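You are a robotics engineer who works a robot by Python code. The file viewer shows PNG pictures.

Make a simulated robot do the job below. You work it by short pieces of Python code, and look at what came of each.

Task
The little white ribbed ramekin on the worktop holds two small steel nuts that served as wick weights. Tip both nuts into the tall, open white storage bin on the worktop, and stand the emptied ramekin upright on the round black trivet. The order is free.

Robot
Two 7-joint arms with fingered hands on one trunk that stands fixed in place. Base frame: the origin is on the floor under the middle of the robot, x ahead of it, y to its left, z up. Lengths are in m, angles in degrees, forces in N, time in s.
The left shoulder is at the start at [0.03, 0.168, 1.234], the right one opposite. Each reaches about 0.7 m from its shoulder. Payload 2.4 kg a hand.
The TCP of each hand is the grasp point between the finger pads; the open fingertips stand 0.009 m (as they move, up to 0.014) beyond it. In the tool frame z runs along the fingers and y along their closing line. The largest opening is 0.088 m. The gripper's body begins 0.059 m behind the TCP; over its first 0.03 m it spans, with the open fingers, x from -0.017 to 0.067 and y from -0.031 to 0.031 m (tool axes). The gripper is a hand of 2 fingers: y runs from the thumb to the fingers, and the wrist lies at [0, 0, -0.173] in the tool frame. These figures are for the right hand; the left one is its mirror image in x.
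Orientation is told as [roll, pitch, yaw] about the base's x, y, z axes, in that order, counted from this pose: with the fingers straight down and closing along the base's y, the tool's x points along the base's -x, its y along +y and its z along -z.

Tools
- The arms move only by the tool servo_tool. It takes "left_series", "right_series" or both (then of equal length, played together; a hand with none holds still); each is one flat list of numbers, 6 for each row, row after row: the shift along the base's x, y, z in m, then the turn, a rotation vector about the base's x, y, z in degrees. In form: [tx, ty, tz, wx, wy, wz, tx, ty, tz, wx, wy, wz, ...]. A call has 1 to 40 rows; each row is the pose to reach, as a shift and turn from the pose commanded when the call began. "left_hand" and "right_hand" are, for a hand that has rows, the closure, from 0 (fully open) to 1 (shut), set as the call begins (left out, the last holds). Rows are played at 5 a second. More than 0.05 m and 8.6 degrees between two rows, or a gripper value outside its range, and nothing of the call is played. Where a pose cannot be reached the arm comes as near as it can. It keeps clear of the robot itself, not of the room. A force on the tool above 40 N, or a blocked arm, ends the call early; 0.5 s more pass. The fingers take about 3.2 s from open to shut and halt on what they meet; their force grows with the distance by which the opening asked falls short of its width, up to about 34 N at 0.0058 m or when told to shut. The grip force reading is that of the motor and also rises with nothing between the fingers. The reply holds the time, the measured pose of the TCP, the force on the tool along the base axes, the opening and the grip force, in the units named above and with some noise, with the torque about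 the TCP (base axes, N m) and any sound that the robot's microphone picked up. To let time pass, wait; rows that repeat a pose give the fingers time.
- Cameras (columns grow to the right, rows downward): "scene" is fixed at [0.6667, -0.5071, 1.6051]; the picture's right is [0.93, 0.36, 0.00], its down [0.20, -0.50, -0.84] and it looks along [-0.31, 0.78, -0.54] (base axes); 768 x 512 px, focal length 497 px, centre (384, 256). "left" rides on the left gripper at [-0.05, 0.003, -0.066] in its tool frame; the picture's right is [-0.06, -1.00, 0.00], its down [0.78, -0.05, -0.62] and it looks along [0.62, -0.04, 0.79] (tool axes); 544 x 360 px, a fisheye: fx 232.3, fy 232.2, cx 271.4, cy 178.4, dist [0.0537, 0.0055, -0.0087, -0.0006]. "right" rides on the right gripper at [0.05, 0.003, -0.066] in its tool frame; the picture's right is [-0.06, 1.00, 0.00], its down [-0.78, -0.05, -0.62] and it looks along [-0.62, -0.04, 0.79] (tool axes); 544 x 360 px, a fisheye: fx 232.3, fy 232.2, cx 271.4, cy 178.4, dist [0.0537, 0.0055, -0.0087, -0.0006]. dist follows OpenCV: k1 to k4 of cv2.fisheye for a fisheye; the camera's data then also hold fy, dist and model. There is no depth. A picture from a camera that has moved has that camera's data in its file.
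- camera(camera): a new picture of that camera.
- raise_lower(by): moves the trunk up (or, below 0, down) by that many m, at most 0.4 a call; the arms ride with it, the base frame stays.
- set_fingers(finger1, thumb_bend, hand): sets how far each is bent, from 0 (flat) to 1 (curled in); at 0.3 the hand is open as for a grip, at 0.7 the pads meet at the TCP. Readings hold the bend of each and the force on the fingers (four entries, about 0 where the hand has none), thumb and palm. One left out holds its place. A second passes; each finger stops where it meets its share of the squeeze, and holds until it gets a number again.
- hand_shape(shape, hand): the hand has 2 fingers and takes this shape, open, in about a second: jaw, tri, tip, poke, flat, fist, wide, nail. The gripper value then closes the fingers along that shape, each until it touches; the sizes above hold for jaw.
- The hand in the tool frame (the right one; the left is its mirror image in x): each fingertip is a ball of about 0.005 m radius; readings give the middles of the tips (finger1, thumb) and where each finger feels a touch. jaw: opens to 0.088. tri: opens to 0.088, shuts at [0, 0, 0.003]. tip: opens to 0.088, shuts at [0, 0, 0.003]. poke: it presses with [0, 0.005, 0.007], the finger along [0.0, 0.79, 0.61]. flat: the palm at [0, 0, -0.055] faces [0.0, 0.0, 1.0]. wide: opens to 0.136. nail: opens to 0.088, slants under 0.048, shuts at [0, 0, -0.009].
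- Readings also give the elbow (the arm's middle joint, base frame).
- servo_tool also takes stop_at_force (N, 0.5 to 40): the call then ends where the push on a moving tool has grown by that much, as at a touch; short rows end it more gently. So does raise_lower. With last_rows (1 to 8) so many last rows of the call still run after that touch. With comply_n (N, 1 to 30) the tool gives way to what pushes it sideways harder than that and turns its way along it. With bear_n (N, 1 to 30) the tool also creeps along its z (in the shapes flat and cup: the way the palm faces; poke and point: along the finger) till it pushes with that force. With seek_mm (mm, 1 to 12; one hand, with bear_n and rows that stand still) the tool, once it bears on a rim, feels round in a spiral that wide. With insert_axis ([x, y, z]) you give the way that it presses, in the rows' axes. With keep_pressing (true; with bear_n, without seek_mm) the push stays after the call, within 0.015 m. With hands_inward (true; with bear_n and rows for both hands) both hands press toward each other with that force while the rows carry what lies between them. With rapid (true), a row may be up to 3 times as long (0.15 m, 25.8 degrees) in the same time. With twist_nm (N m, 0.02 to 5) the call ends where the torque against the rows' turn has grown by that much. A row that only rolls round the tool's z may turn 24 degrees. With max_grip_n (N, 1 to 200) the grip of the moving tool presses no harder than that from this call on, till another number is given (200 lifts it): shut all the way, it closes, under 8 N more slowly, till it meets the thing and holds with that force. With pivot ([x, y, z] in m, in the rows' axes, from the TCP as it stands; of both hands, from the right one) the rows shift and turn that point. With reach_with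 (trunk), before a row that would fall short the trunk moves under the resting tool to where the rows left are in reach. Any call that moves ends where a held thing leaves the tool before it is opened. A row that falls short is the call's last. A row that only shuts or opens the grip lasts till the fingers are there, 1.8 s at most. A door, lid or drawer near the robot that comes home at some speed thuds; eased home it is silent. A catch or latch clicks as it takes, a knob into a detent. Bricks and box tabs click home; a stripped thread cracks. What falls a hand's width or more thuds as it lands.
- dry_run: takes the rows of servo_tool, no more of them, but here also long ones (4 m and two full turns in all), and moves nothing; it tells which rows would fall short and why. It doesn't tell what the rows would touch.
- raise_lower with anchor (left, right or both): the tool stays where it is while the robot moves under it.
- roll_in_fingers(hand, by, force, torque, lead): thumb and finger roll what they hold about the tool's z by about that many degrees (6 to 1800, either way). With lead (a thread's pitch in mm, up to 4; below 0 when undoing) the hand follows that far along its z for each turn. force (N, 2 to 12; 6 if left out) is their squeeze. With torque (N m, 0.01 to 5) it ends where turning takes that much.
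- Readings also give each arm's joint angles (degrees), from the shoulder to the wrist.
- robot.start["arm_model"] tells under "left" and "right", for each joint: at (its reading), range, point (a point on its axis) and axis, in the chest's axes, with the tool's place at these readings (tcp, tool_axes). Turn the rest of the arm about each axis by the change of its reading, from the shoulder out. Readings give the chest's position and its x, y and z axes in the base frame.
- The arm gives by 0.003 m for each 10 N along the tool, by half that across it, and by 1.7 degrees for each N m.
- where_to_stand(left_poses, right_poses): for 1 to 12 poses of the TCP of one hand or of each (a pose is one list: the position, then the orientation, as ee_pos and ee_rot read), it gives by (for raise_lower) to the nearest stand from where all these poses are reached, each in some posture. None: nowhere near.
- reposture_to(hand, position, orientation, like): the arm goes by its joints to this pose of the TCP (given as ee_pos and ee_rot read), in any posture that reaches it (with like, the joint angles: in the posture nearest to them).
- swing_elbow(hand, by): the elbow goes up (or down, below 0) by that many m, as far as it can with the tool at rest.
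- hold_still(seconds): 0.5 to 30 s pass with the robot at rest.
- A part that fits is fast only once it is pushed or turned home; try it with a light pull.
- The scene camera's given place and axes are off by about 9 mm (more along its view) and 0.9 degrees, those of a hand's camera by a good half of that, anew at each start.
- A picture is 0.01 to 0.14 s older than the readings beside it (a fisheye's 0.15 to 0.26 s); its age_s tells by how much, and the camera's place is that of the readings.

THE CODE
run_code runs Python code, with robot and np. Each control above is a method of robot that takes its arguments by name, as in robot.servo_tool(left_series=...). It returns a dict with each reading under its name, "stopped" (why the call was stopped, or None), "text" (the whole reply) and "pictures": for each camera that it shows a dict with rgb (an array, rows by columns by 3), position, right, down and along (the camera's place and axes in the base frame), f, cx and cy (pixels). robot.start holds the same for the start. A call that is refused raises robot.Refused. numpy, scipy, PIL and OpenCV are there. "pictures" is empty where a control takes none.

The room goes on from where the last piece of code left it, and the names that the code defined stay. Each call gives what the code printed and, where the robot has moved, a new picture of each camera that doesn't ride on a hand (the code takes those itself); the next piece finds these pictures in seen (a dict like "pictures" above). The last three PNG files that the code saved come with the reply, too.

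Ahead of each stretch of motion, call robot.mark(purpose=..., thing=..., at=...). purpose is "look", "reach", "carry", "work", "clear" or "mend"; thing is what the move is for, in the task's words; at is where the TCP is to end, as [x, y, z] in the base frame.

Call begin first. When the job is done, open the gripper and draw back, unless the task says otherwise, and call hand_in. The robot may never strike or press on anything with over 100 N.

Request:
begin()

```text
The code runs in /workdir/runs/start0.
time_s: 0.0
left_ee_pos: [0.2976, 0.1992, 1.3699]
left_ee_rot: [-0.1, 0.2, 0.0]
left_ft_force: [0.2, -0.5, -0.4]
left_wrist_torque: [0.0, 0.0, -0.01]
left_width: 0.0878
left_grip_force: 0.1
left_shape: jaw
left_bend: [0.3, 0.3]
left_finger forces: [0.0, 0.1, 0.1, 0.0, 0.0, 0.0]
left_fingertips: [[0.0002, 0.0495, 0.0028], [0.0002, -0.0504, 0.0029]]
left_joint angles: [157.0, 44.8, -112.6, 89.6, -45.2, 115.2, -44.0]
left_elbow: [0.1279, 0.3404, 1.4182]
right_ee_pos: [0.3015, -0.0335, 1.4215]
right_ee_rot: [0.0, 0.0, 0.0]
right_ft_force: [-0.1, 0.0, 0.8]
right_wrist_torque: [0.0, 0.0, -0.02]
right_width: 0.088
right_grip_force: 0.0
right_shape: jaw
right_bend: [0.3, 0.3]
right_finger forces: [0.1, 0.0, 0.0, 0.1, 0.0, 0.0]
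right_fingertips: [[-0.0002, 0.0486, 0.0038], [0.0005, -0.0484, 0.003]]
right_joint angles: [154.6, 13.6, -106.4, 65.0, 146.0, -115.1, -34.5]
right_elbow: [0.1618, -0.2047, 1.4696]
trunk travel left (down, up): [-0.463, 0.387]
chest position: [0.0129, -0.0001, 1.2351]
chest axes: [[0.9991, 0.0004, -0.0429], [-0.0004, 1.0, -0.0008], [0.0429, 0.0008, 0.9991]]
at 0 s; pictures: scene
```

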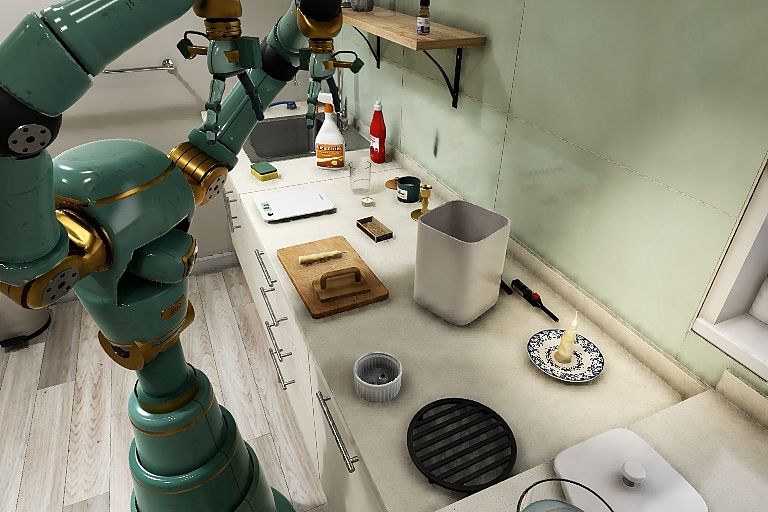

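```python
from PIL import Image
import cv2, json
print(robot.start.keys())
print(robot.start['arm_model'])
P={}
for c in ['scene','left','right']:
    r=robot.camera(camera=c)
    p=r['pictures'][c]; P[c]=p
    print(c,{k:v for k,v in p.items() if k!='rgb'})
    Image.fromarray(p['rgb']).save(c+'0.png')
im=Image.fromarray(P['scene']['rgb']).crop((330,180,560,500)).resize((920,1280),Image.LANCZOS); im.save('crop.png')
for c in ['left','right']:
    Image.fromarray(P[c]['rgb']).resize((1088,720),Image.LANCZOS).save(c+'0b.png')
```

```text
dict_keys(['stopped', 'text', 'time_s', 'left_ee_pos', 'left_ee_rot', 'left_ft_force', 'left_wrist_torque', 'left_width', 'left_grip_force', 'left_shape', 'left_bend', 'left_finger forces', 'left_fingertips', 'left_joint angles', 'left_elbow', 'right_ee_pos', 'right_ee_rot', 'right_ft_force', 'right_wrist_torque', 'right_width', 'right_grip_force', 'right_shape', 'right_bend', 'right_finger forces', 'right_fingertips', 'right_joint angles', 'right_elbow', 'trunk travel left (down, up)', 'chest position', 'chest axes', 'pictures', 'arm_model'])
{'left': {'at': [156.95, 44.81, -112.64, 89.61, -45.17, 115.22, -44.03], 'range': [[-66.0, 170.0], [-23.0, 147.0], [-147.0, 147.0], [2.0, 144.0], [-164.0, 164.0], [-115.0, 115.0], [-172.0, 172.0]], 'point': [[0.0168, 0.1027, 0.0004], [0.0168, 0.1668, 0.0004], [0.0392, 0.2239, 0.0535], [0.1081, 0.3392, 0.1896], [0.1643, 0.3068, 0.2437], [0.2677, 0.1964, 0.3207], [0.2702, 0.1964, 0.2657]], 'axis': [[0.0, -1.0, -0.0008], [-0.9212, -0.0004, 0.3891], [-0.276, -0.7043, -0.6541], [0.7446, 0.2736, -0.6088], [-0.6096, 0.6503, -0.4533], [0.7178, 0.6955, 0.0325], [-0.0446, -0.0007, 0.999]], 'slides': [False, False, False, False, False, False, False], 'tcp': [0.2754, 0.1965, 0.1477], 'tool_axes': [[-0.999, -0.0006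, -0.0446], [-0.0006, 1.0, 0.0006], [0.0446, 0.0007, -0.999]]}, 'right': {'at': [154.55, 13.55, -106.35, 64.99, 145.98, -115.1, -34.51], 'range': [[-66.0, 170.0], [-23.0, 147.0], [-147.0, 147.0], [2.0, 144.0], [-164.0, 164.0], [-115.0, 115.0], [-172.0, 172.0]], 'point': [[0.0168, -0.1048, 0.0002], [0.0168, -0.1688, 0.0002], [0.0505, -0.1879, 0.0714], [0.1387, -0.2068, 0.2401], [0.1844, -0.1639, 0.2967], [0.2682, -0.0373, 0.3726], [0.2706, -0.0372, 0.3177]], 'axis': [[0.0, -1.0, -0.0008], [0.9041, 0.0004, -0.4273], [0.4154, -0.235, 0.8787], [-0.8393, 0.2733, 0.4699], [0.4934, 0.7459, 0.4474], [0.8234, -0.5664, 0.0363], [0.0447, 0.001, -0.999]], 'slides': [False, False, False, False, False, False, False], 'tcp': [0.2759, -0.0371, 0.1997], 'tool_axes': [[-0.999, -0.0003, -0.0447], [-0.0004, 1.0, 0.0009], [0.0447, 0.001, -0.999]]}}
scene {'position': array([ 0.6667, -0.5071,  1.6051]), 'right': array([0.931 , 0.3649, 0.    ]), 'down': array([ 0.1964, -0.5011, -0.8428]), 'along': array([-0.3076,  0.7847, -0.5382]), 'f': 497.0, 'cx': 384.0, 'cy': 256.0, 'age_s': 0.045}
left {'position': array([0.3483, 0.2018, 1.434 ]), 'right': array([ 6.35e-02, -9.98e-01,  8.00e-04]), 'down': array([-0.7839, -0.0494,  0.6189]), 'along': array([-0.6176, -0.04  , -0.7855]), 'f': 232.3, 'cx': 271.4, 'cy': 178.4, 'fy': 232.2, 'dist': array([ 0.0537,  0.0055, -0.0087, -0.0006]), 'model': 'fisheye', 'age_s': 0.221}
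right {'position': array([ 0.2518, -0.0313,  1.4888]), 'right': array([6.120e-02, 9.981e-01, 1.000e-04]), 'down': array([ 0.7842, -0.0481,  0.6186]), 'along': array([ 0.6174, -0.0377, -0.7857]), 'f': 232.3, 'cx': 271.4, 'cy': 178.4, 'fy': 232.2, 'dist': array([ 0.0537,  0.0055, -0.0087, -0.0006]), 'model': 'fisheye', 'age_s': 0.168}
at 0 s; pictures: crop.png, left0b.png, right0b.png
```

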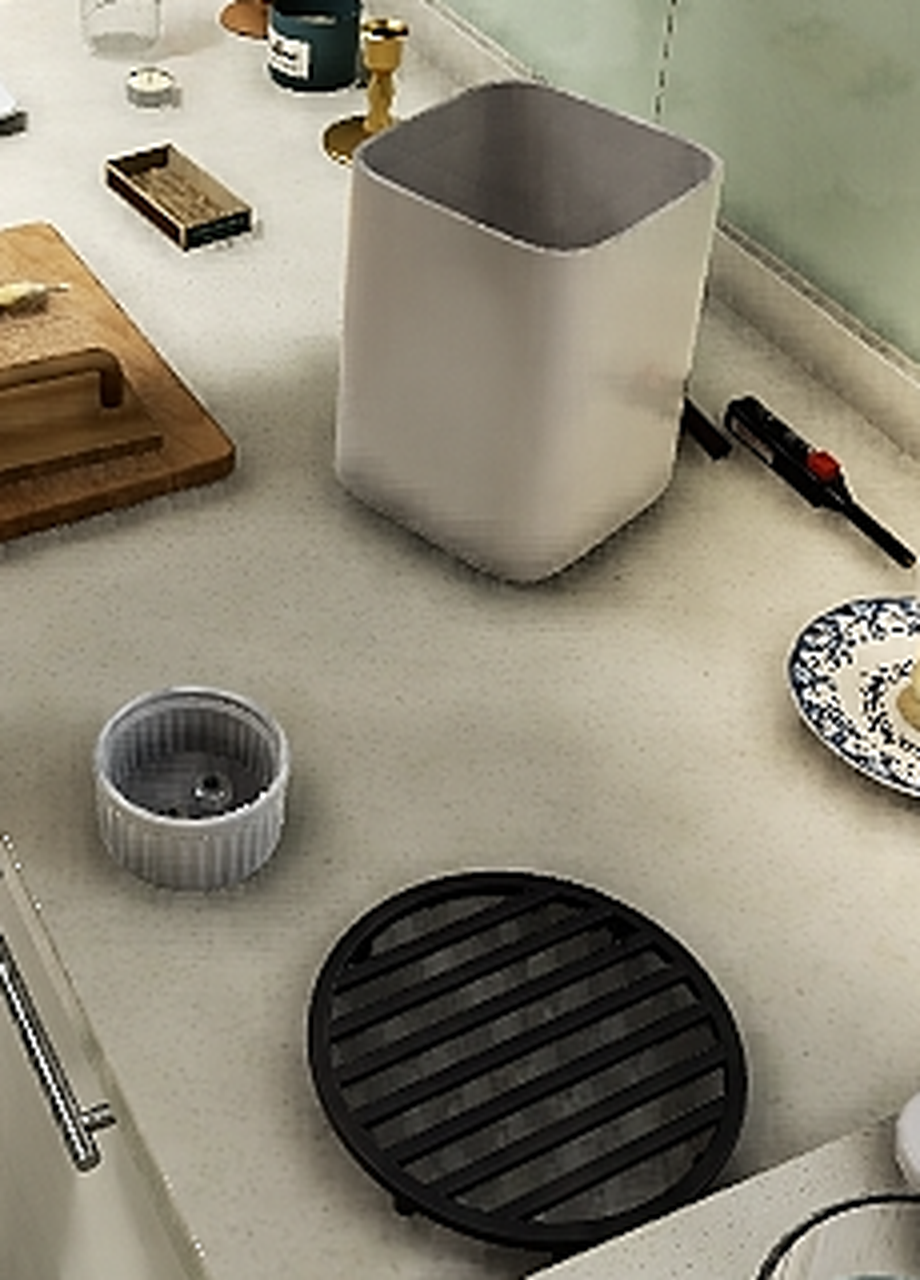

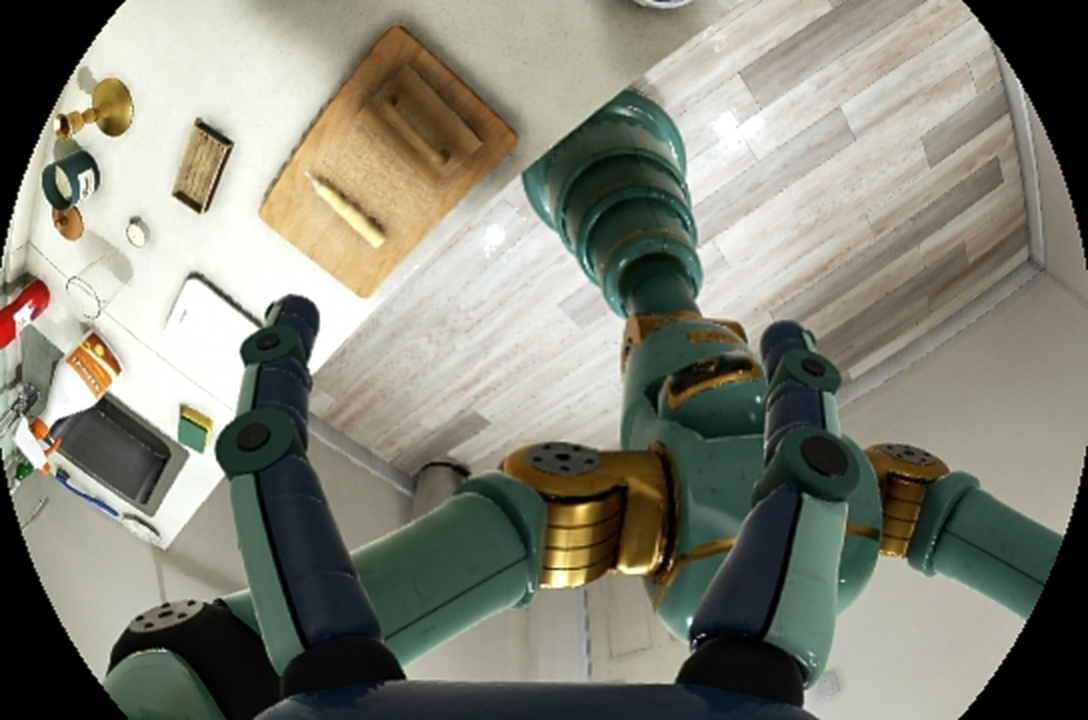

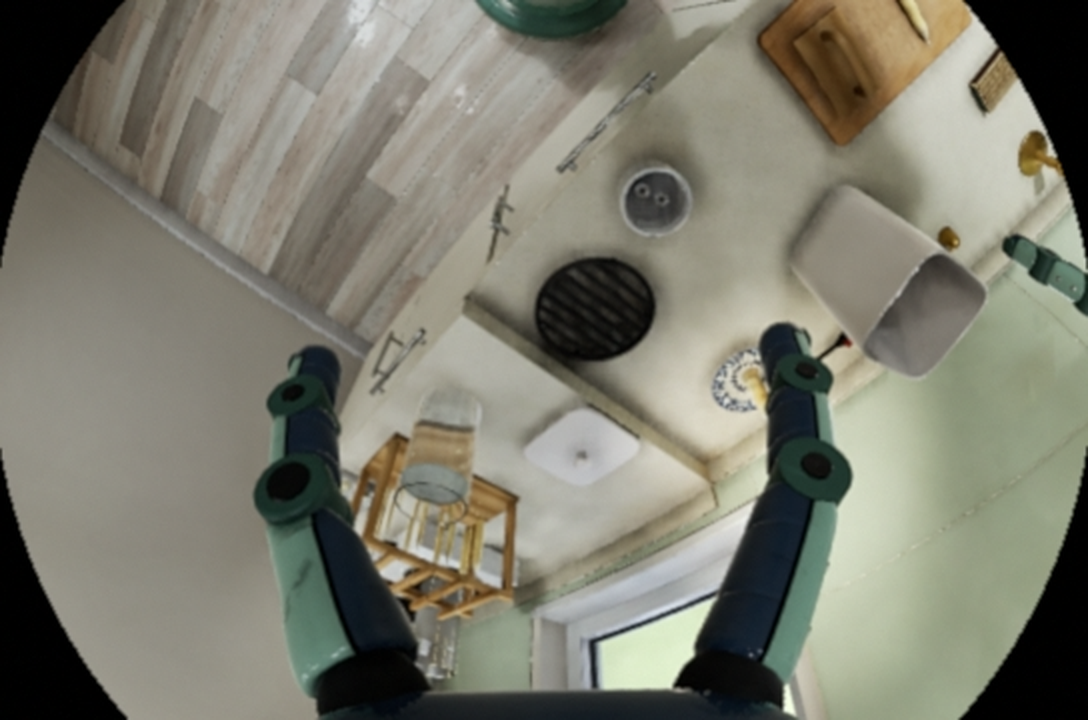

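```python
from scipy.spatial.transform import Rotation as Rot
def ray(p,u,v):
    if p.get('model')=='fisheye':
        K=np.array([[p['f'],0,p['cx']],[0,p['fy'],p['cy']],[0,0,1.]])
        xd=(u-p['cx'])/p['f']; yd=(v-p['cy'])/p['fy']
        td=np.hypot(xd,yd); k=p['dist']; t=td
        for _ in range(20):
            t=t-(t*(1+k[0]*t**2+k[1]*t**4+k[2]*t**6+k[3]*t**8)-td)/(1+3*k[0]*t**2+5*k[1]*t**4+7*k[2]*t**6+9*k[3]*t**8)
        s=np.sin(t)/max(td,1e-9)
        d=np.array([xd*s,yd*s,np.cos(t)])
    else:
        d=np.array([(u-p['cx'])/p['f'],(v-p['cy'])/p['f'],1.])
    w=d[0]*np.array(p['right'])+d[1]*np.array(p['down'])+d[2]*np.array(p['along'])
    return np.array(p['position']),w/np.linalg.norm(w)
def proj(p,X):
    X=np.atleast_2d(X)-np.array(p['position'])
    x=X@np.array(p['right']);y=X@np.array(p['down']);z=X@np.array(p['along'])
    if p.get('model')=='fisheye':
        r=np.hypot(x,y);t=np.arctan2(r,z);k=p['dist']
        td=t*(1+k[0]*t**2+k[1]*t**4+k[2]*t**6+k[3]*t**8)
        return np.stack([p['cx']+p['f']*td*x/np.maximum(r,1e-9),p['cy']+p['fy']*td*y/np.maximum(r,1e-9)],1)
    return np.stack([p['cx']+p['f']*x/z,p['cy']+p['f']*y/z],1)
def tri(*rays):
    A=np.zeros((3,3));b=np.zeros(3)
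    for o,d in rays:
        M=np.eye(3)-np.outer(d,d);A+=M;b+=M@o
    X=np.linalg.solve(A,b)
    return X,[np.linalg.norm(np.cross(X-o,d)) for o,d in rays]
def onz(p,u,v,z):
    o,d=ray(p,u,v);return o+d*(z-o[2])/d[2]
def crop(p,box,s,name,pts=None):
    im=Image.fromarray(p['rgb']).crop(box).resize(((box[2]-box[0])*s,(box[3]-box[1])*s),Image.BICUBIC)
    a=np.array(im)
    if pts is not None:
        for u,v in pts:
            cv2.circle(a,(int(round((u+.5-box[0])*s)),int(round((v+.5-box[1])*s))),2,(255,0,0),-1)
    Image.fromarray(a).save(name)
np.set_printoptions(precision=4,suppress=True)
S=P['scene'];R=P['right'];L=P['left']
print('ramekin rim',tri(ray(S,330+193/4-.5,180+756/4-.5),ray(R,655/2-.5,201/2-.5)))
print('nut',tri(ray(S,330+210/4-.5,180+785/4-.5),ray(R,660/2-.5,199/2-.5)))
print('trivet',tri(ray(S,330+527/4-.5,180+1055/4-.5),ray(R,595/2-.5,308/2-.5)))
print('knob',tri(ray(S,633,469),ray(R,581/2-.5,459/2-.5)))
print('red',tri(ray(S,330+822/4-.5,180+464/4-.5),ray(R,846/2-.5,341/2-.5)))
print('board corner',tri(ray(S,389,294),ray(R,842/2-.5,143/2-.5),ray(L,397/2,26/2)))
print('board corner2',tri(ray(S,313,315),ray(R,758/2-.5,39/2-.5),ray(L,518/2,138/2)))
crop(S,(340,340,420,410),12,'a.png');crop(R,(295,70,365,130),14,'b.png');crop(R,(380,80,510,200),8,'c.png')
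```

```text
ramekin rim (array([0.43  , 0.0826, 0.9682]), [np.float64(0.007085926494135516), np.float64(0.007085926494135556)])
nut (array([0.4352, 0.0933, 0.9432]), [np.float64(0.008636929354561382), np.float64(0.008636929354561488)])
trivet (array([0.6002, 0.0153, 0.9289]), [np.float64(0.006734023479223108), np.float64(0.006734023479223168)])
knob (array([ 0.8284, -0.0095,  1.0152]), [np.float64(0.003435815827810045), np.float64(0.003435815827810185)])
red (array([0.6594, 0.4218, 0.9559]), [np.float64(0.006857661315690187), np.float64(0.0068576613156901495)])
board corner (array([0.3568, 0.3431, 0.9309]), [np.float64(0.011417463621427837), np.float64(0.005701575586021493), np.float64(0.005871289047942089)])
board corner2 (array([0.2372, 0.2143, 0.9272]), [np.float64(0.015125608116544847), np.float64(0.007215781714766574), np.float64(0.009153441752739749)])
at 0 s; pictures: a.png, b.png, c.png
```

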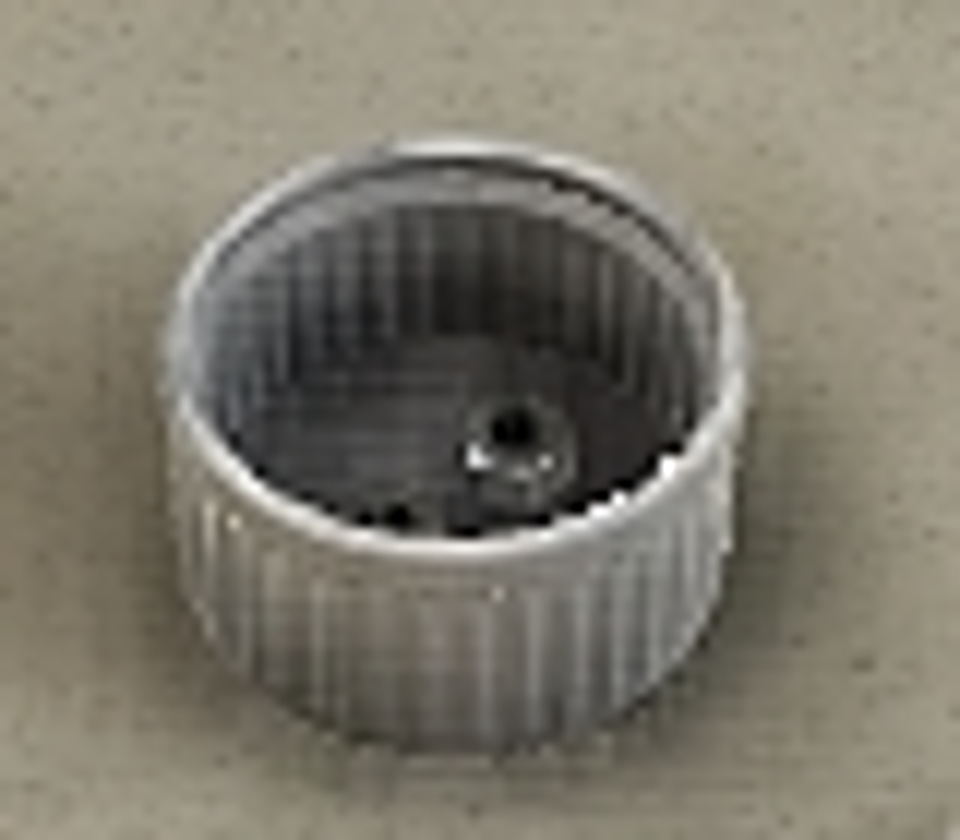

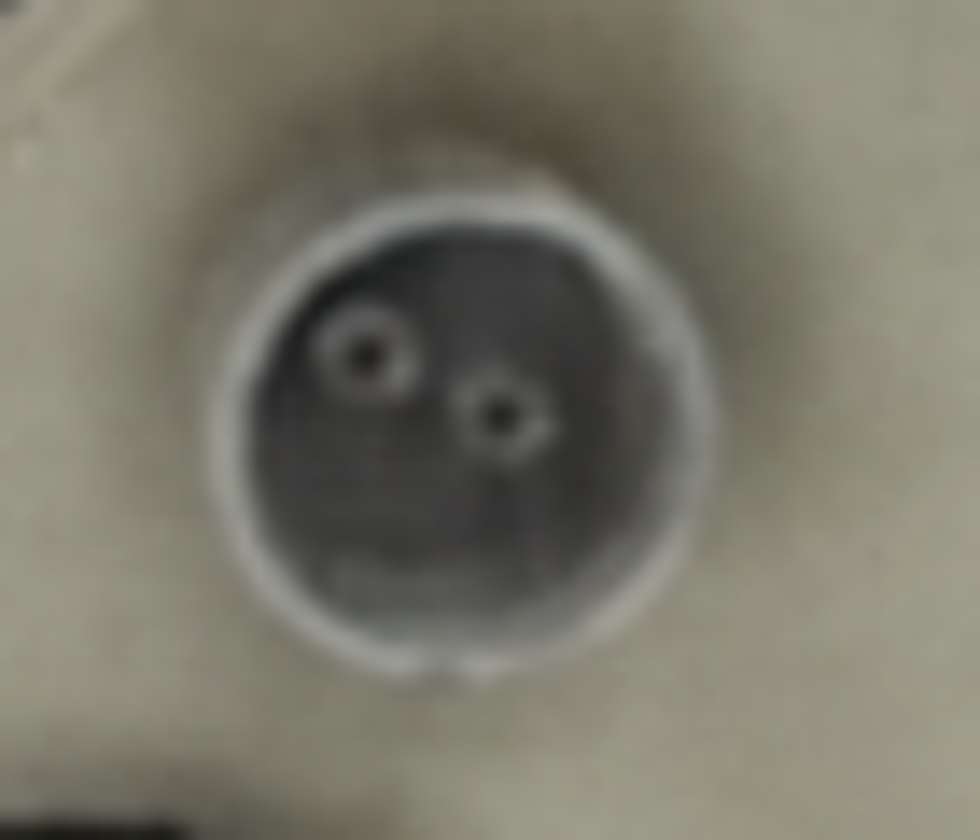

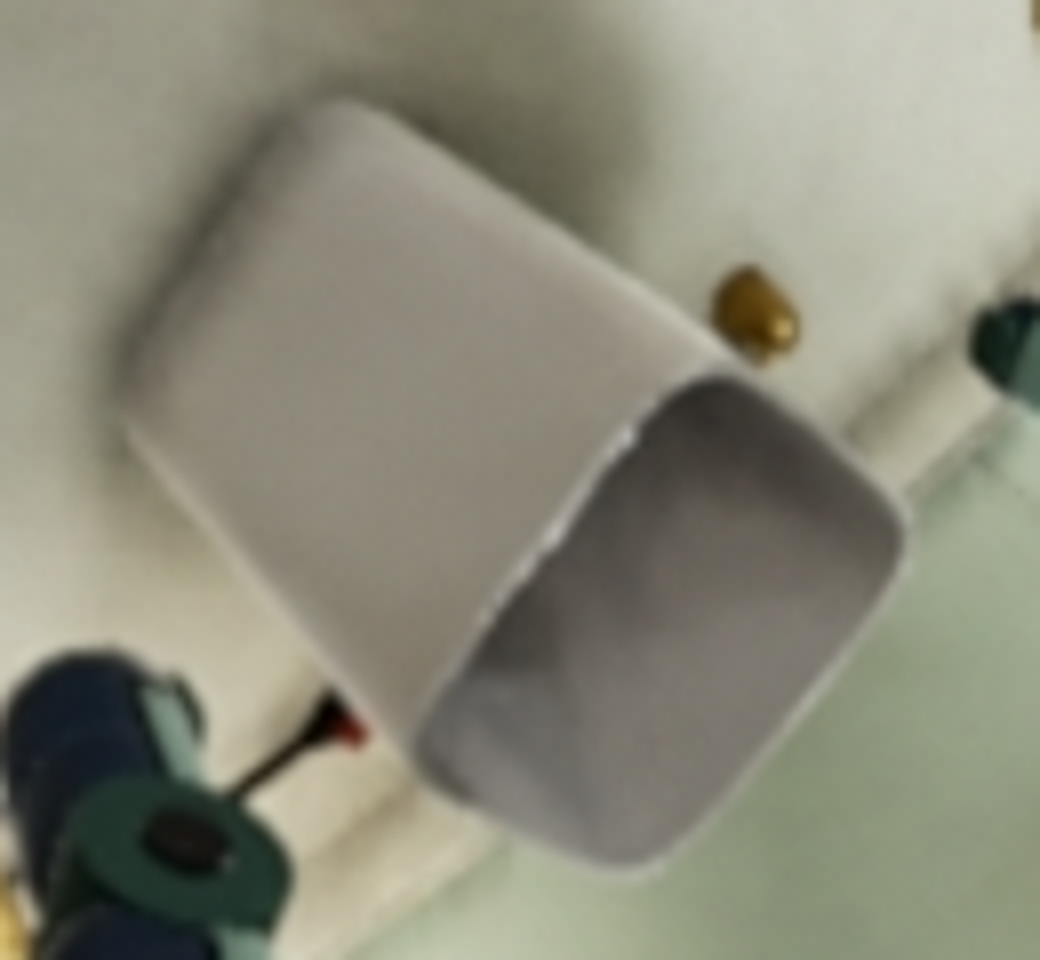

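```python
R0=np.diag([-1.,1,-1])
def Rm(rpy): return Rot.from_euler('xyz',rpy,degrees=True).as_matrix()@R0
def rpy(M): return Rot.from_matrix(M@R0.T).as_euler('xyz',degrees=True)
st=robot.start
tips=[]
for h in ['left','right']:
    for t in st[h+'_fingertips']:
        tips.append(np.array(st[h+'_ee_pos'])+Rm(st[h+'_ee_rot'])@np.array(t))
tips=np.array(tips);print(tips);pp=proj(S,np.vstack([tips,L['position'],R['position']]));print(pp)
crop(S,(160,0,380,160),6,'a.png',pp)
crop(S,(400,185,530,335),8,'b.png')
crop(S,(395,385,535,505),8,'c.png')
print(proj(R,tips),proj(L,tips[:2]))
```

```text
[[ 0.2974  0.2487  1.367 ]
 [ 0.2974  0.1488  1.3671]
 [ 0.3017  0.0151  1.4177]
 [ 0.301  -0.0819  1.4185]]
[[343.4939 106.8048]
 [315.341  124.1864]
 [264.9055 116.0367]
 [215.4958 139.9503]
 [358.8584  73.8218]
 [196.4685  60.3204]]
[[560.6307 124.0568]
 [511.2515 115.0891]
 [395.363  160.6196]
 [154.3522 172.3135]] [[142.2356 168.4357]
 [394.615  181.1685]]
at 0 s; pictures: a.png, b.png, c.png
```

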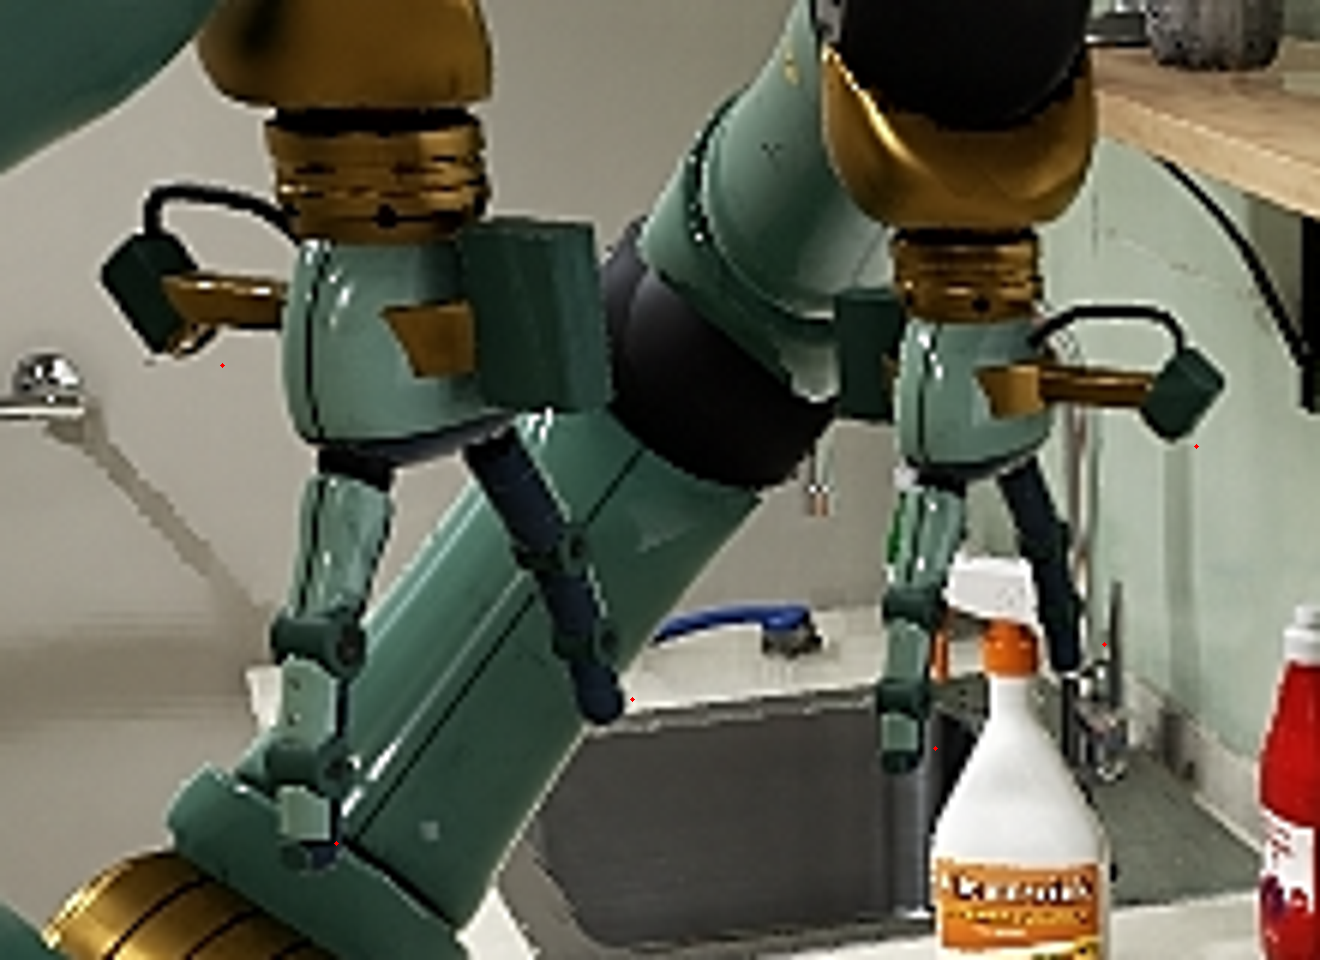

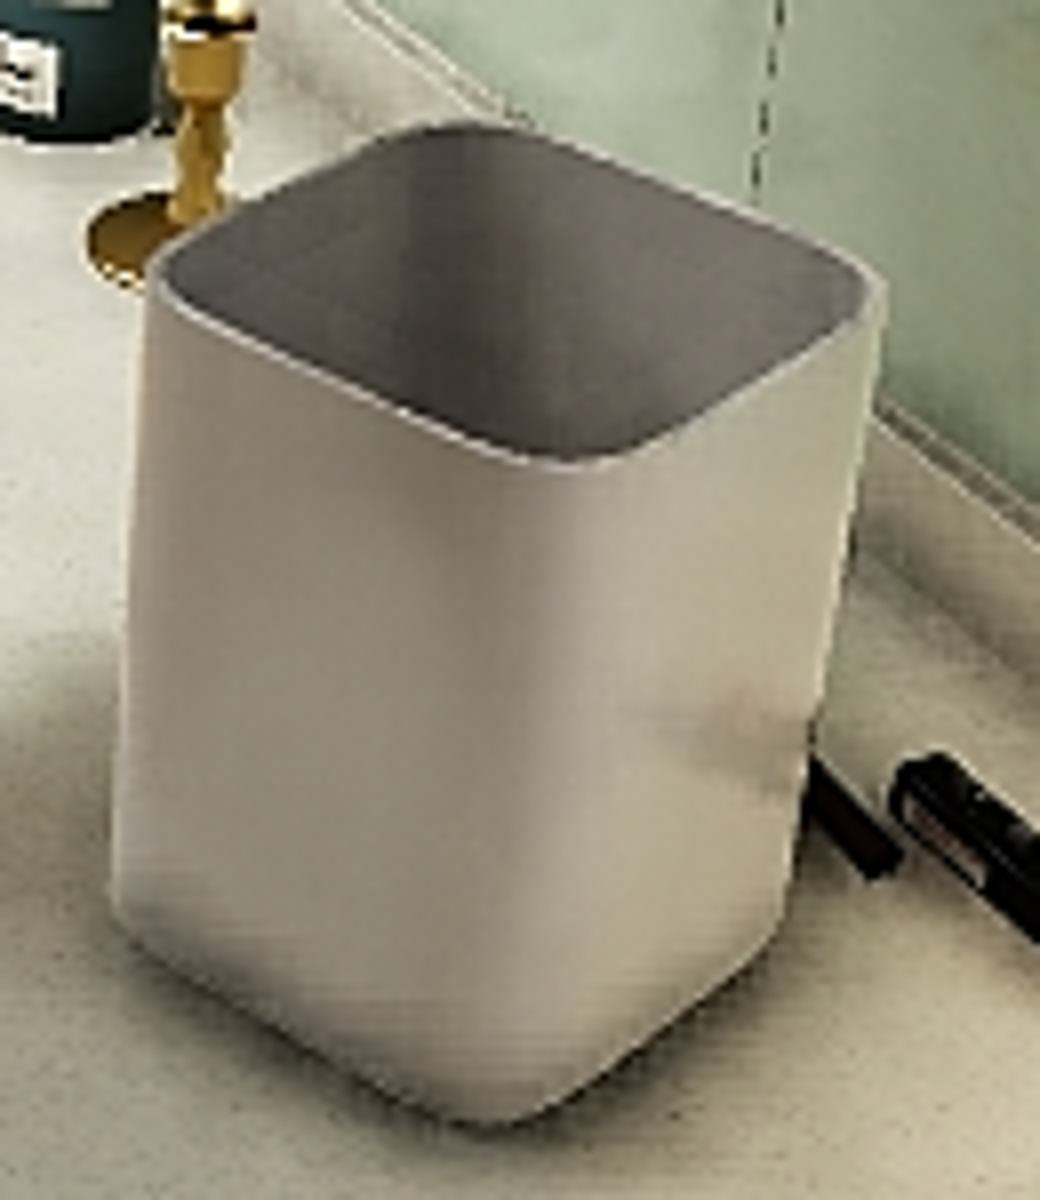

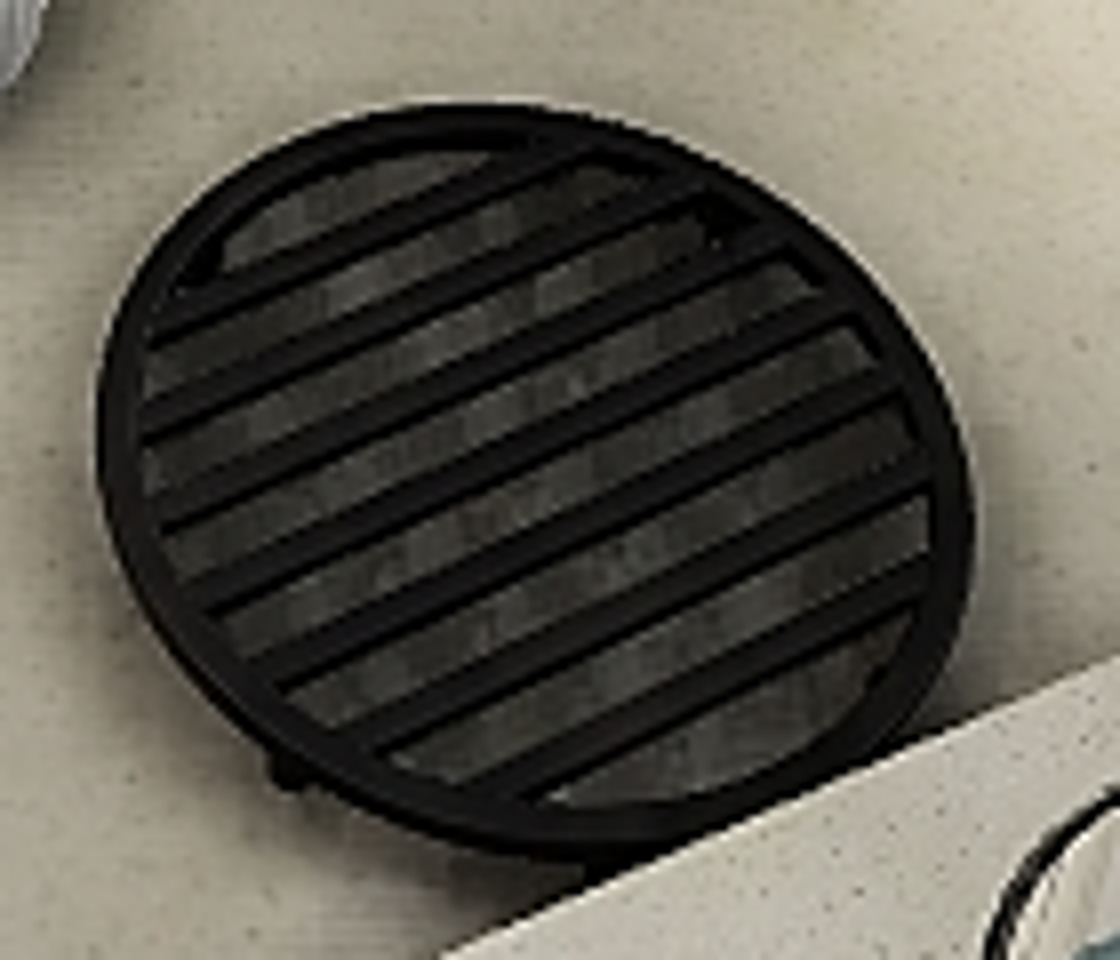

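```python
from scipy.optimize import least_squares
def corr(p,d):
    q=dict(p);A=np.stack([p['right'],p['down'],p['along']],1)
    q['position']=np.array(p['position'])+A@d[:3]
    B=A@Rot.from_rotvec(d[3:]).as_matrix()
    q['right'],q['down'],q['along']=B.T
    return q
def px(box,s,pts): return np.array([[box[0]+u/s-.5,box[1]+v/s-.5] for u,v in pts])
tipS=px((160,0),6,[(1066,657),(903,756),(600,706),(312,850)])
ramS=px((340,340),12,[(167,360),(195,270),(280,190),(380,148),(460,138),(560,155),(660,210),(725,285),(748,360)])
ramSmid=px((340,340),12,[(180,360),(210,275),(285,198),(460,147),(560,165),(655,220),(718,295),(735,365),(700,450),(610,515),(460,548),(330,528),(230,465)])
ramRmid=px((295,70),14,[(228,440),(255,330),(340,240),(470,205),(580,235),(665,320),(700,430),(675,540),(590,630),(480,668),(380,658),(270,575)])
binS=px((400,185),8,[(153,275),(190,235),(290,180),(400,128),(470,117),(550,130),(680,185),(800,237),(860,268),(875,295),(845,330),(750,388),(650,445),(575,467),(500,452),(400,412),(280,357),(190,315)])
binR=px((380,80),8,[(720,368),(780,398),(850,460),(900,515),(905,560),(850,645),(760,755),(680,850),(620,877),(540,850),(460,805),(412,760),(440,690),(490,610),(550,538),(628,435),(680,385)])
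triS=px((395,385),8,[(105,420),(135,290),(220,190),(350,120),(480,100),(620,122),(760,190),(880,300),(950,410),(975,520),(955,630),(890,740),(780,815),(620,845),(480,825),(340,760),(220,670),(135,540)])
crop(R,(260,120,335,190),14,'a.png')
crop(L,(100,0,280,160),7,'b.png')
crop(S,(265,185,445,330),7,'c.png')
```

```text
at 0 s; pictures: a.png, b.png, c.png
```

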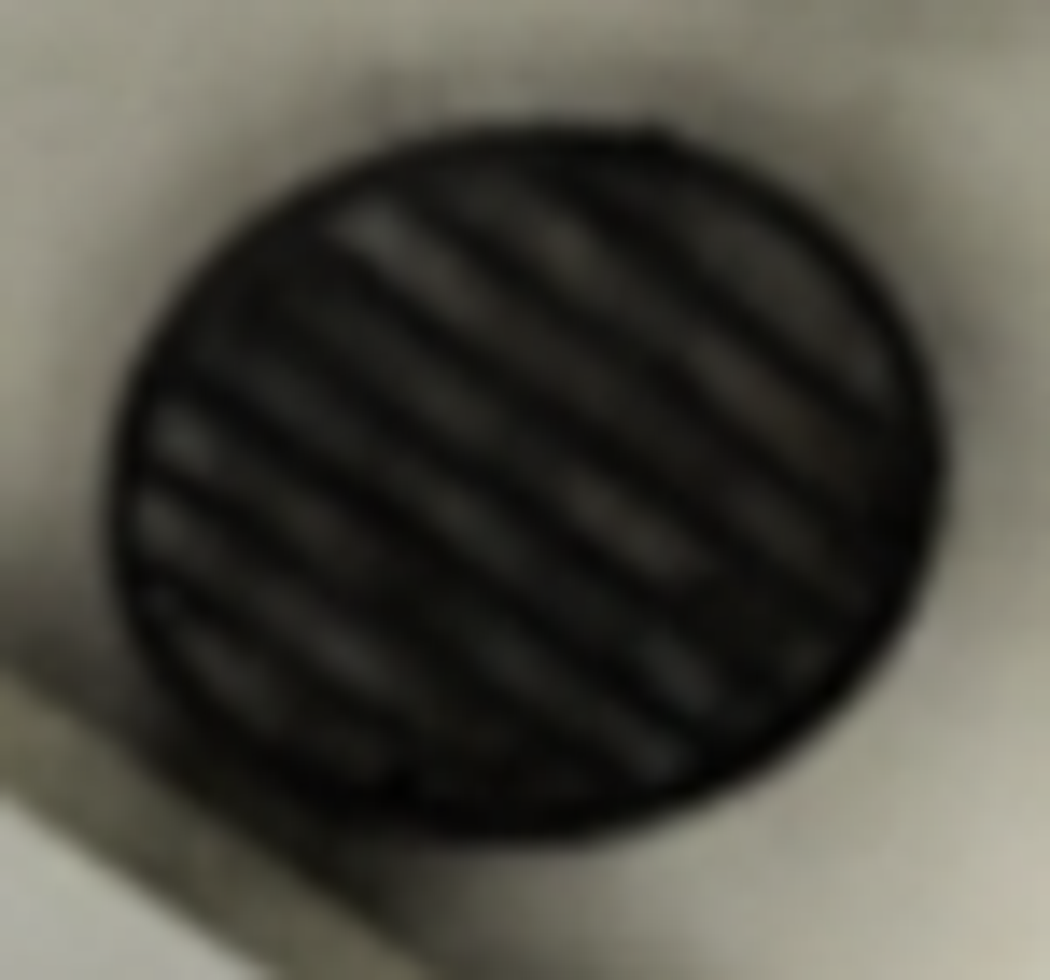

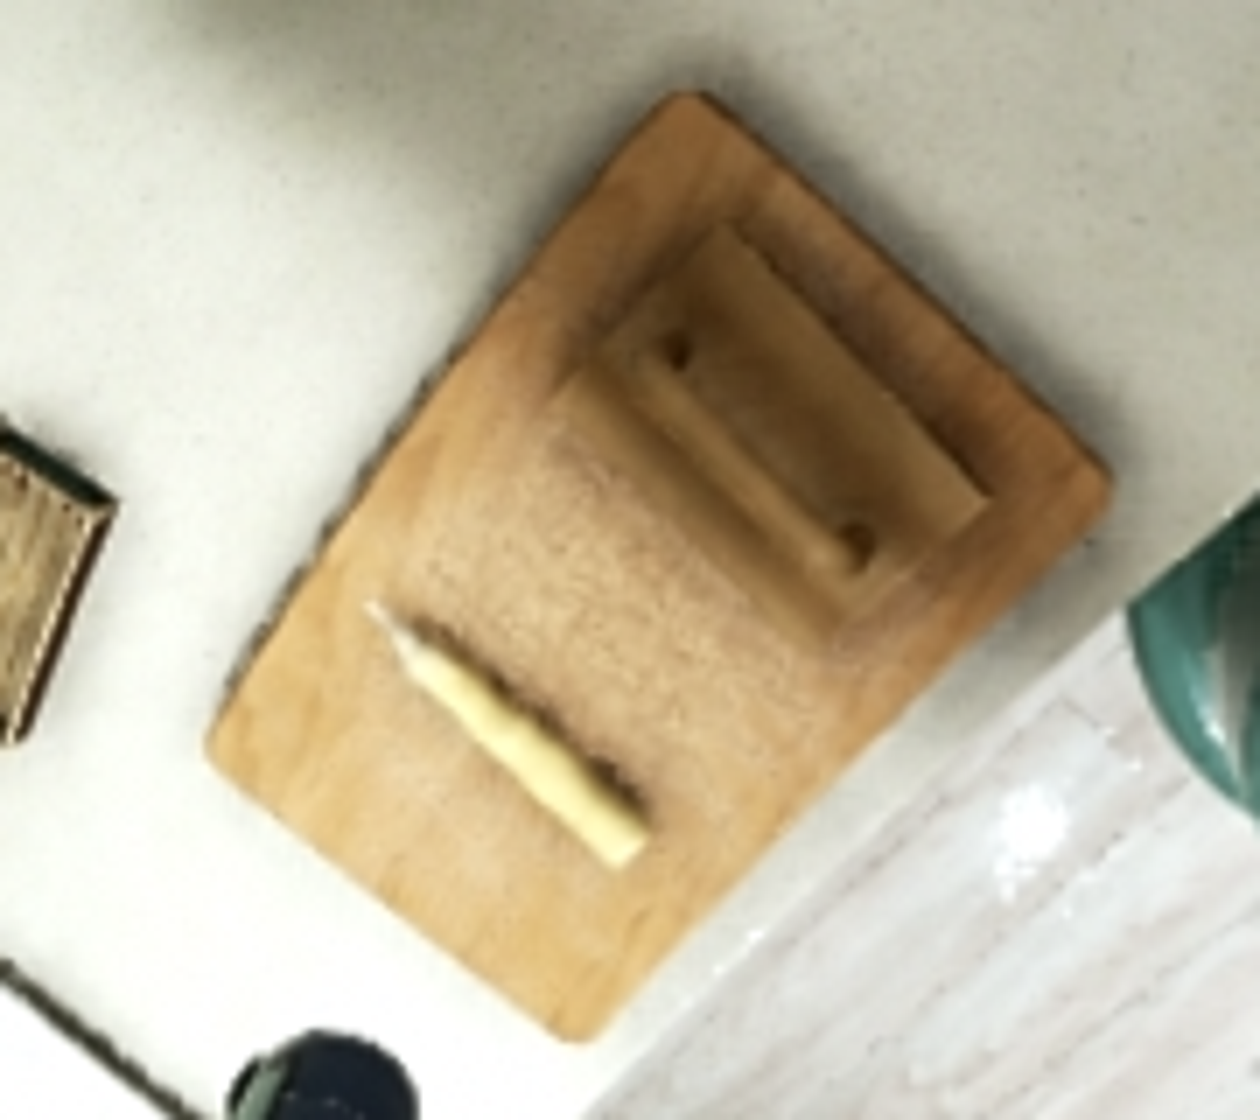

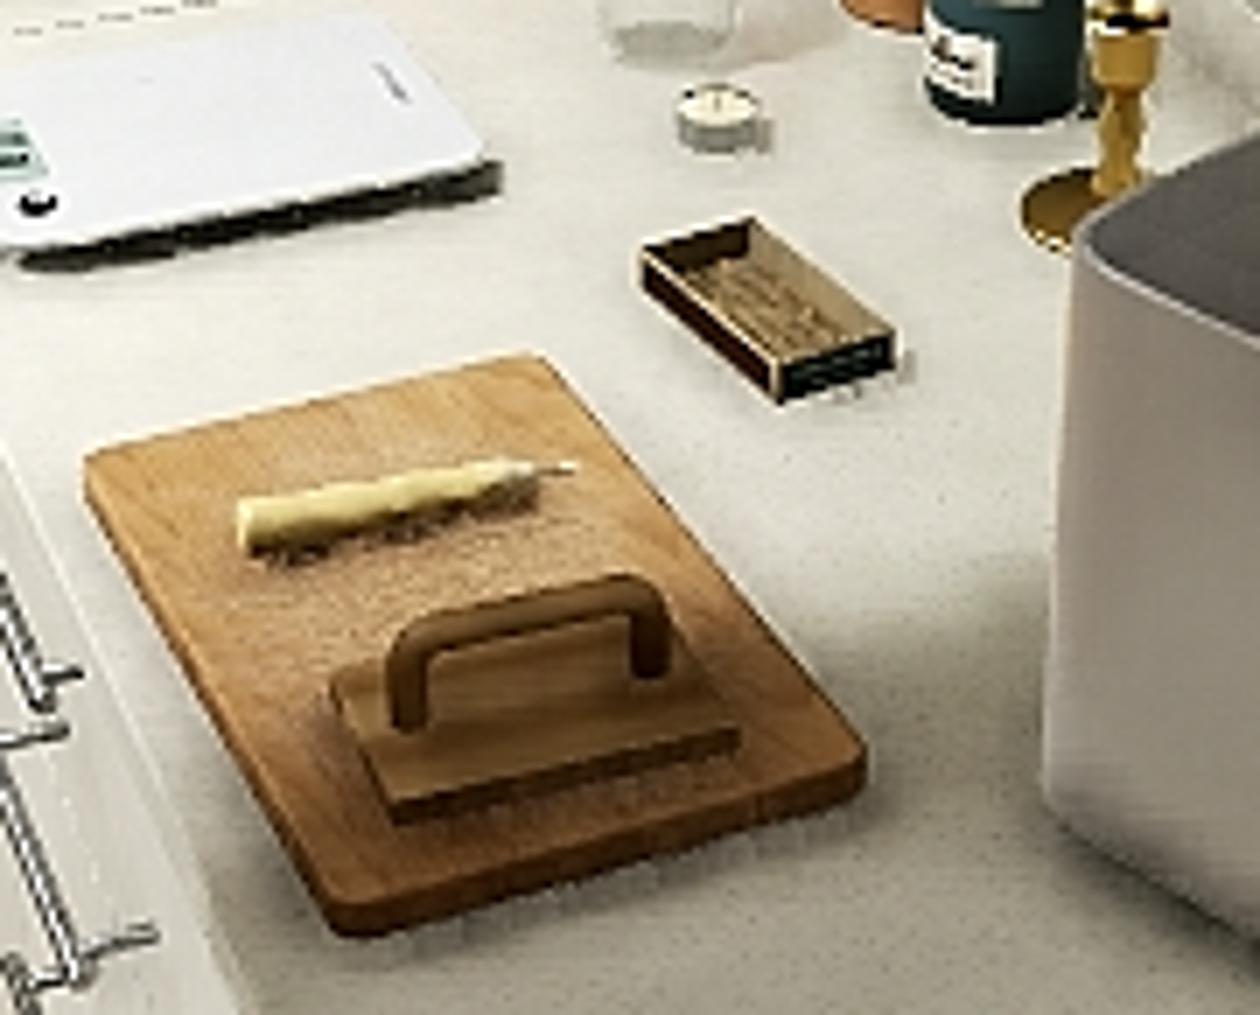

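```python
triR=px((260,120),14,[(105,520),(135,370),(230,235),(380,150),(550,130),(720,160),(850,250),(930,380),(948,480),(915,620),(820,745),(680,825),(540,848)])
cS=px((265,185),7,[(862,752),(345,902),(87,462),(530,353),(575,467),(393,803),(738,727),(718,104),(778,368)])
cL=np.vstack([px((100,0),7,[(690,95),(1110,487),(580,1042),(207,752),(370,605),(990,497),(730,225)]),[[135/2-.5,233/2-.5]],px((100,0),7,[(100,512)])])
cR={0:(842/2-.5,143/2-.5),1:(760/2-.5,41/2-.5)}
def sdf_rs(xy,c,a,b,r,ang):
    d=xy-c;ca,sa=np.cos(ang),np.sin(ang)
    q=np.abs(np.stack([d[:,0]*ca+d[:,1]*sa,-d[:,0]*sa+d[:,1]*ca],1))-np.array([a-r,b-r])
    return np.linalg.norm(np.maximum(q,0),axis=1)+np.minimum(q.max(1),0)-r
def plane(p,pts,z): return np.array([onz(p,u,v,z)[:2] for u,v in pts])
def res(x,extra=None):
    s=corr(S,x[:6]);r=corr(R,x[6:12]);l=corr(L,x[12:18])
    out=[x[:3]/np.array([.005,.005,.008]),x[3:6]/np.radians(.55),x[6:9]/.003,x[9:12]/np.radians(.3),x[12:15]/.003,x[15:18]/np.radians(.3)]
    out.append((proj(s,tips)-tipS).ravel()/1.2)
    ram=x[18:22];tv=x[22:26];b=x[26:33]
    for p,pts in((s,ramSmid),(r,ramRmid)): out.append((np.linalg.norm(plane(p,pts,ram[2])-ram[:2],axis=1)-ram[3])/.0012)
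    for p,pts in((s,triS),(r,triR)): out.append((np.linalg.norm(plane(p,pts,tv[2])-tv[:2],axis=1)-tv[3])/.002)
    for p,pts in((s,binS),(r,binR)): out.append(sdf_rs(plane(p,pts,b[2]),b[:2],*b[3:])/.002)
    for i in range(len(cS)):
        rs=[ray(s,*cS[i]),ray(l,*cL[i])]
        if i in cR: rs.append(ray(r,*cR[i]))
        X,_=tri(*rs)
        for o,d in rs: out.append(np.cross(X-o,d)/.002)
        if i<4: out.append([(X[2]-x[33])/.002])
    if extra: out+=extra(x)
    return np.concatenate(out)
x0=np.r_[np.zeros(18),.43,.083,.968,.042,.6,.015,.93,.085,.52,.33,1.12,.075,.075,.03,0.,.93]
sol=least_squares(res,x0,x_scale=.01);x=sol.x
sd=np.sqrt(np.diag(np.linalg.inv(sol.jac.T@sol.jac)))
print(sol.cost,len(sol.fun));print(x[:18].reshape(3,6));print('ram',x[18:22],sd[18:22]);print('triv',x[22:26]);print('bin',x[26:33],np.degrees(x[32]));print(x[33])
s=corr(S,x[:6]);r=corr(R,x[6:12]);l=corr(L,x[12:18])
for i in range(len(cS)): print(tri(ray(s,*cS[i]),ray(l,*cL[i]))[0])
th=np.linspace(0,2*np.pi,60)
def circ(c,rad): return np.stack([c[0]+rad*np.cos(th),c[1]+rad*np.sin(th),c[2]+0*th],1)
crop(S,(340,340,420,410),12,'a.png',np.vstack([proj(s,circ(x[18:21],x[21])),proj(s,circ(x[18:21]-[0,0,.045],.04))]))
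print('outer',np.linalg.norm(plane(s,ramS,x[20])-x[18:20],axis=1))
```

```text
24.82871051550043 181
[[-0.0028 -0.0028 -0.0068 -0.0021  0.0176 -0.0045]
 [-0.0008 -0.0032  0.0003  0.0065 -0.0002 -0.0008]
 [ 0.0019  0.0024 -0.0005 -0.0023  0.0039 -0.003 ]]
ram [0.4352 0.0907 0.9572 0.0414] [0.0021 0.0028 0.0045 0.0004]
triv [0.6084 0.0201 0.927  0.0871]
bin [0.5057 0.3957 1.1227 0.0746 0.0748 0.0305 1.1457] 65.64153046029921
0.926426792295572
[0.3587 0.3471 0.9285]
[0.2387 0.2195 0.9264]
[0.0291 0.4138 0.9247]
[0.1498 0.5431 0.9277]
[0.204  0.4634 0.9346]
[0.2372 0.255  0.939 ]
[0.3203 0.3334 0.9376]
[0.1341 0.7743 0.9269]
[0.242  0.5688 0.9272]
outer [0.0439 0.043  0.0426 0.0434 0.0439 0.0431 0.0419 0.0422 0.0434]
at 0 s; pictures: a.png
```

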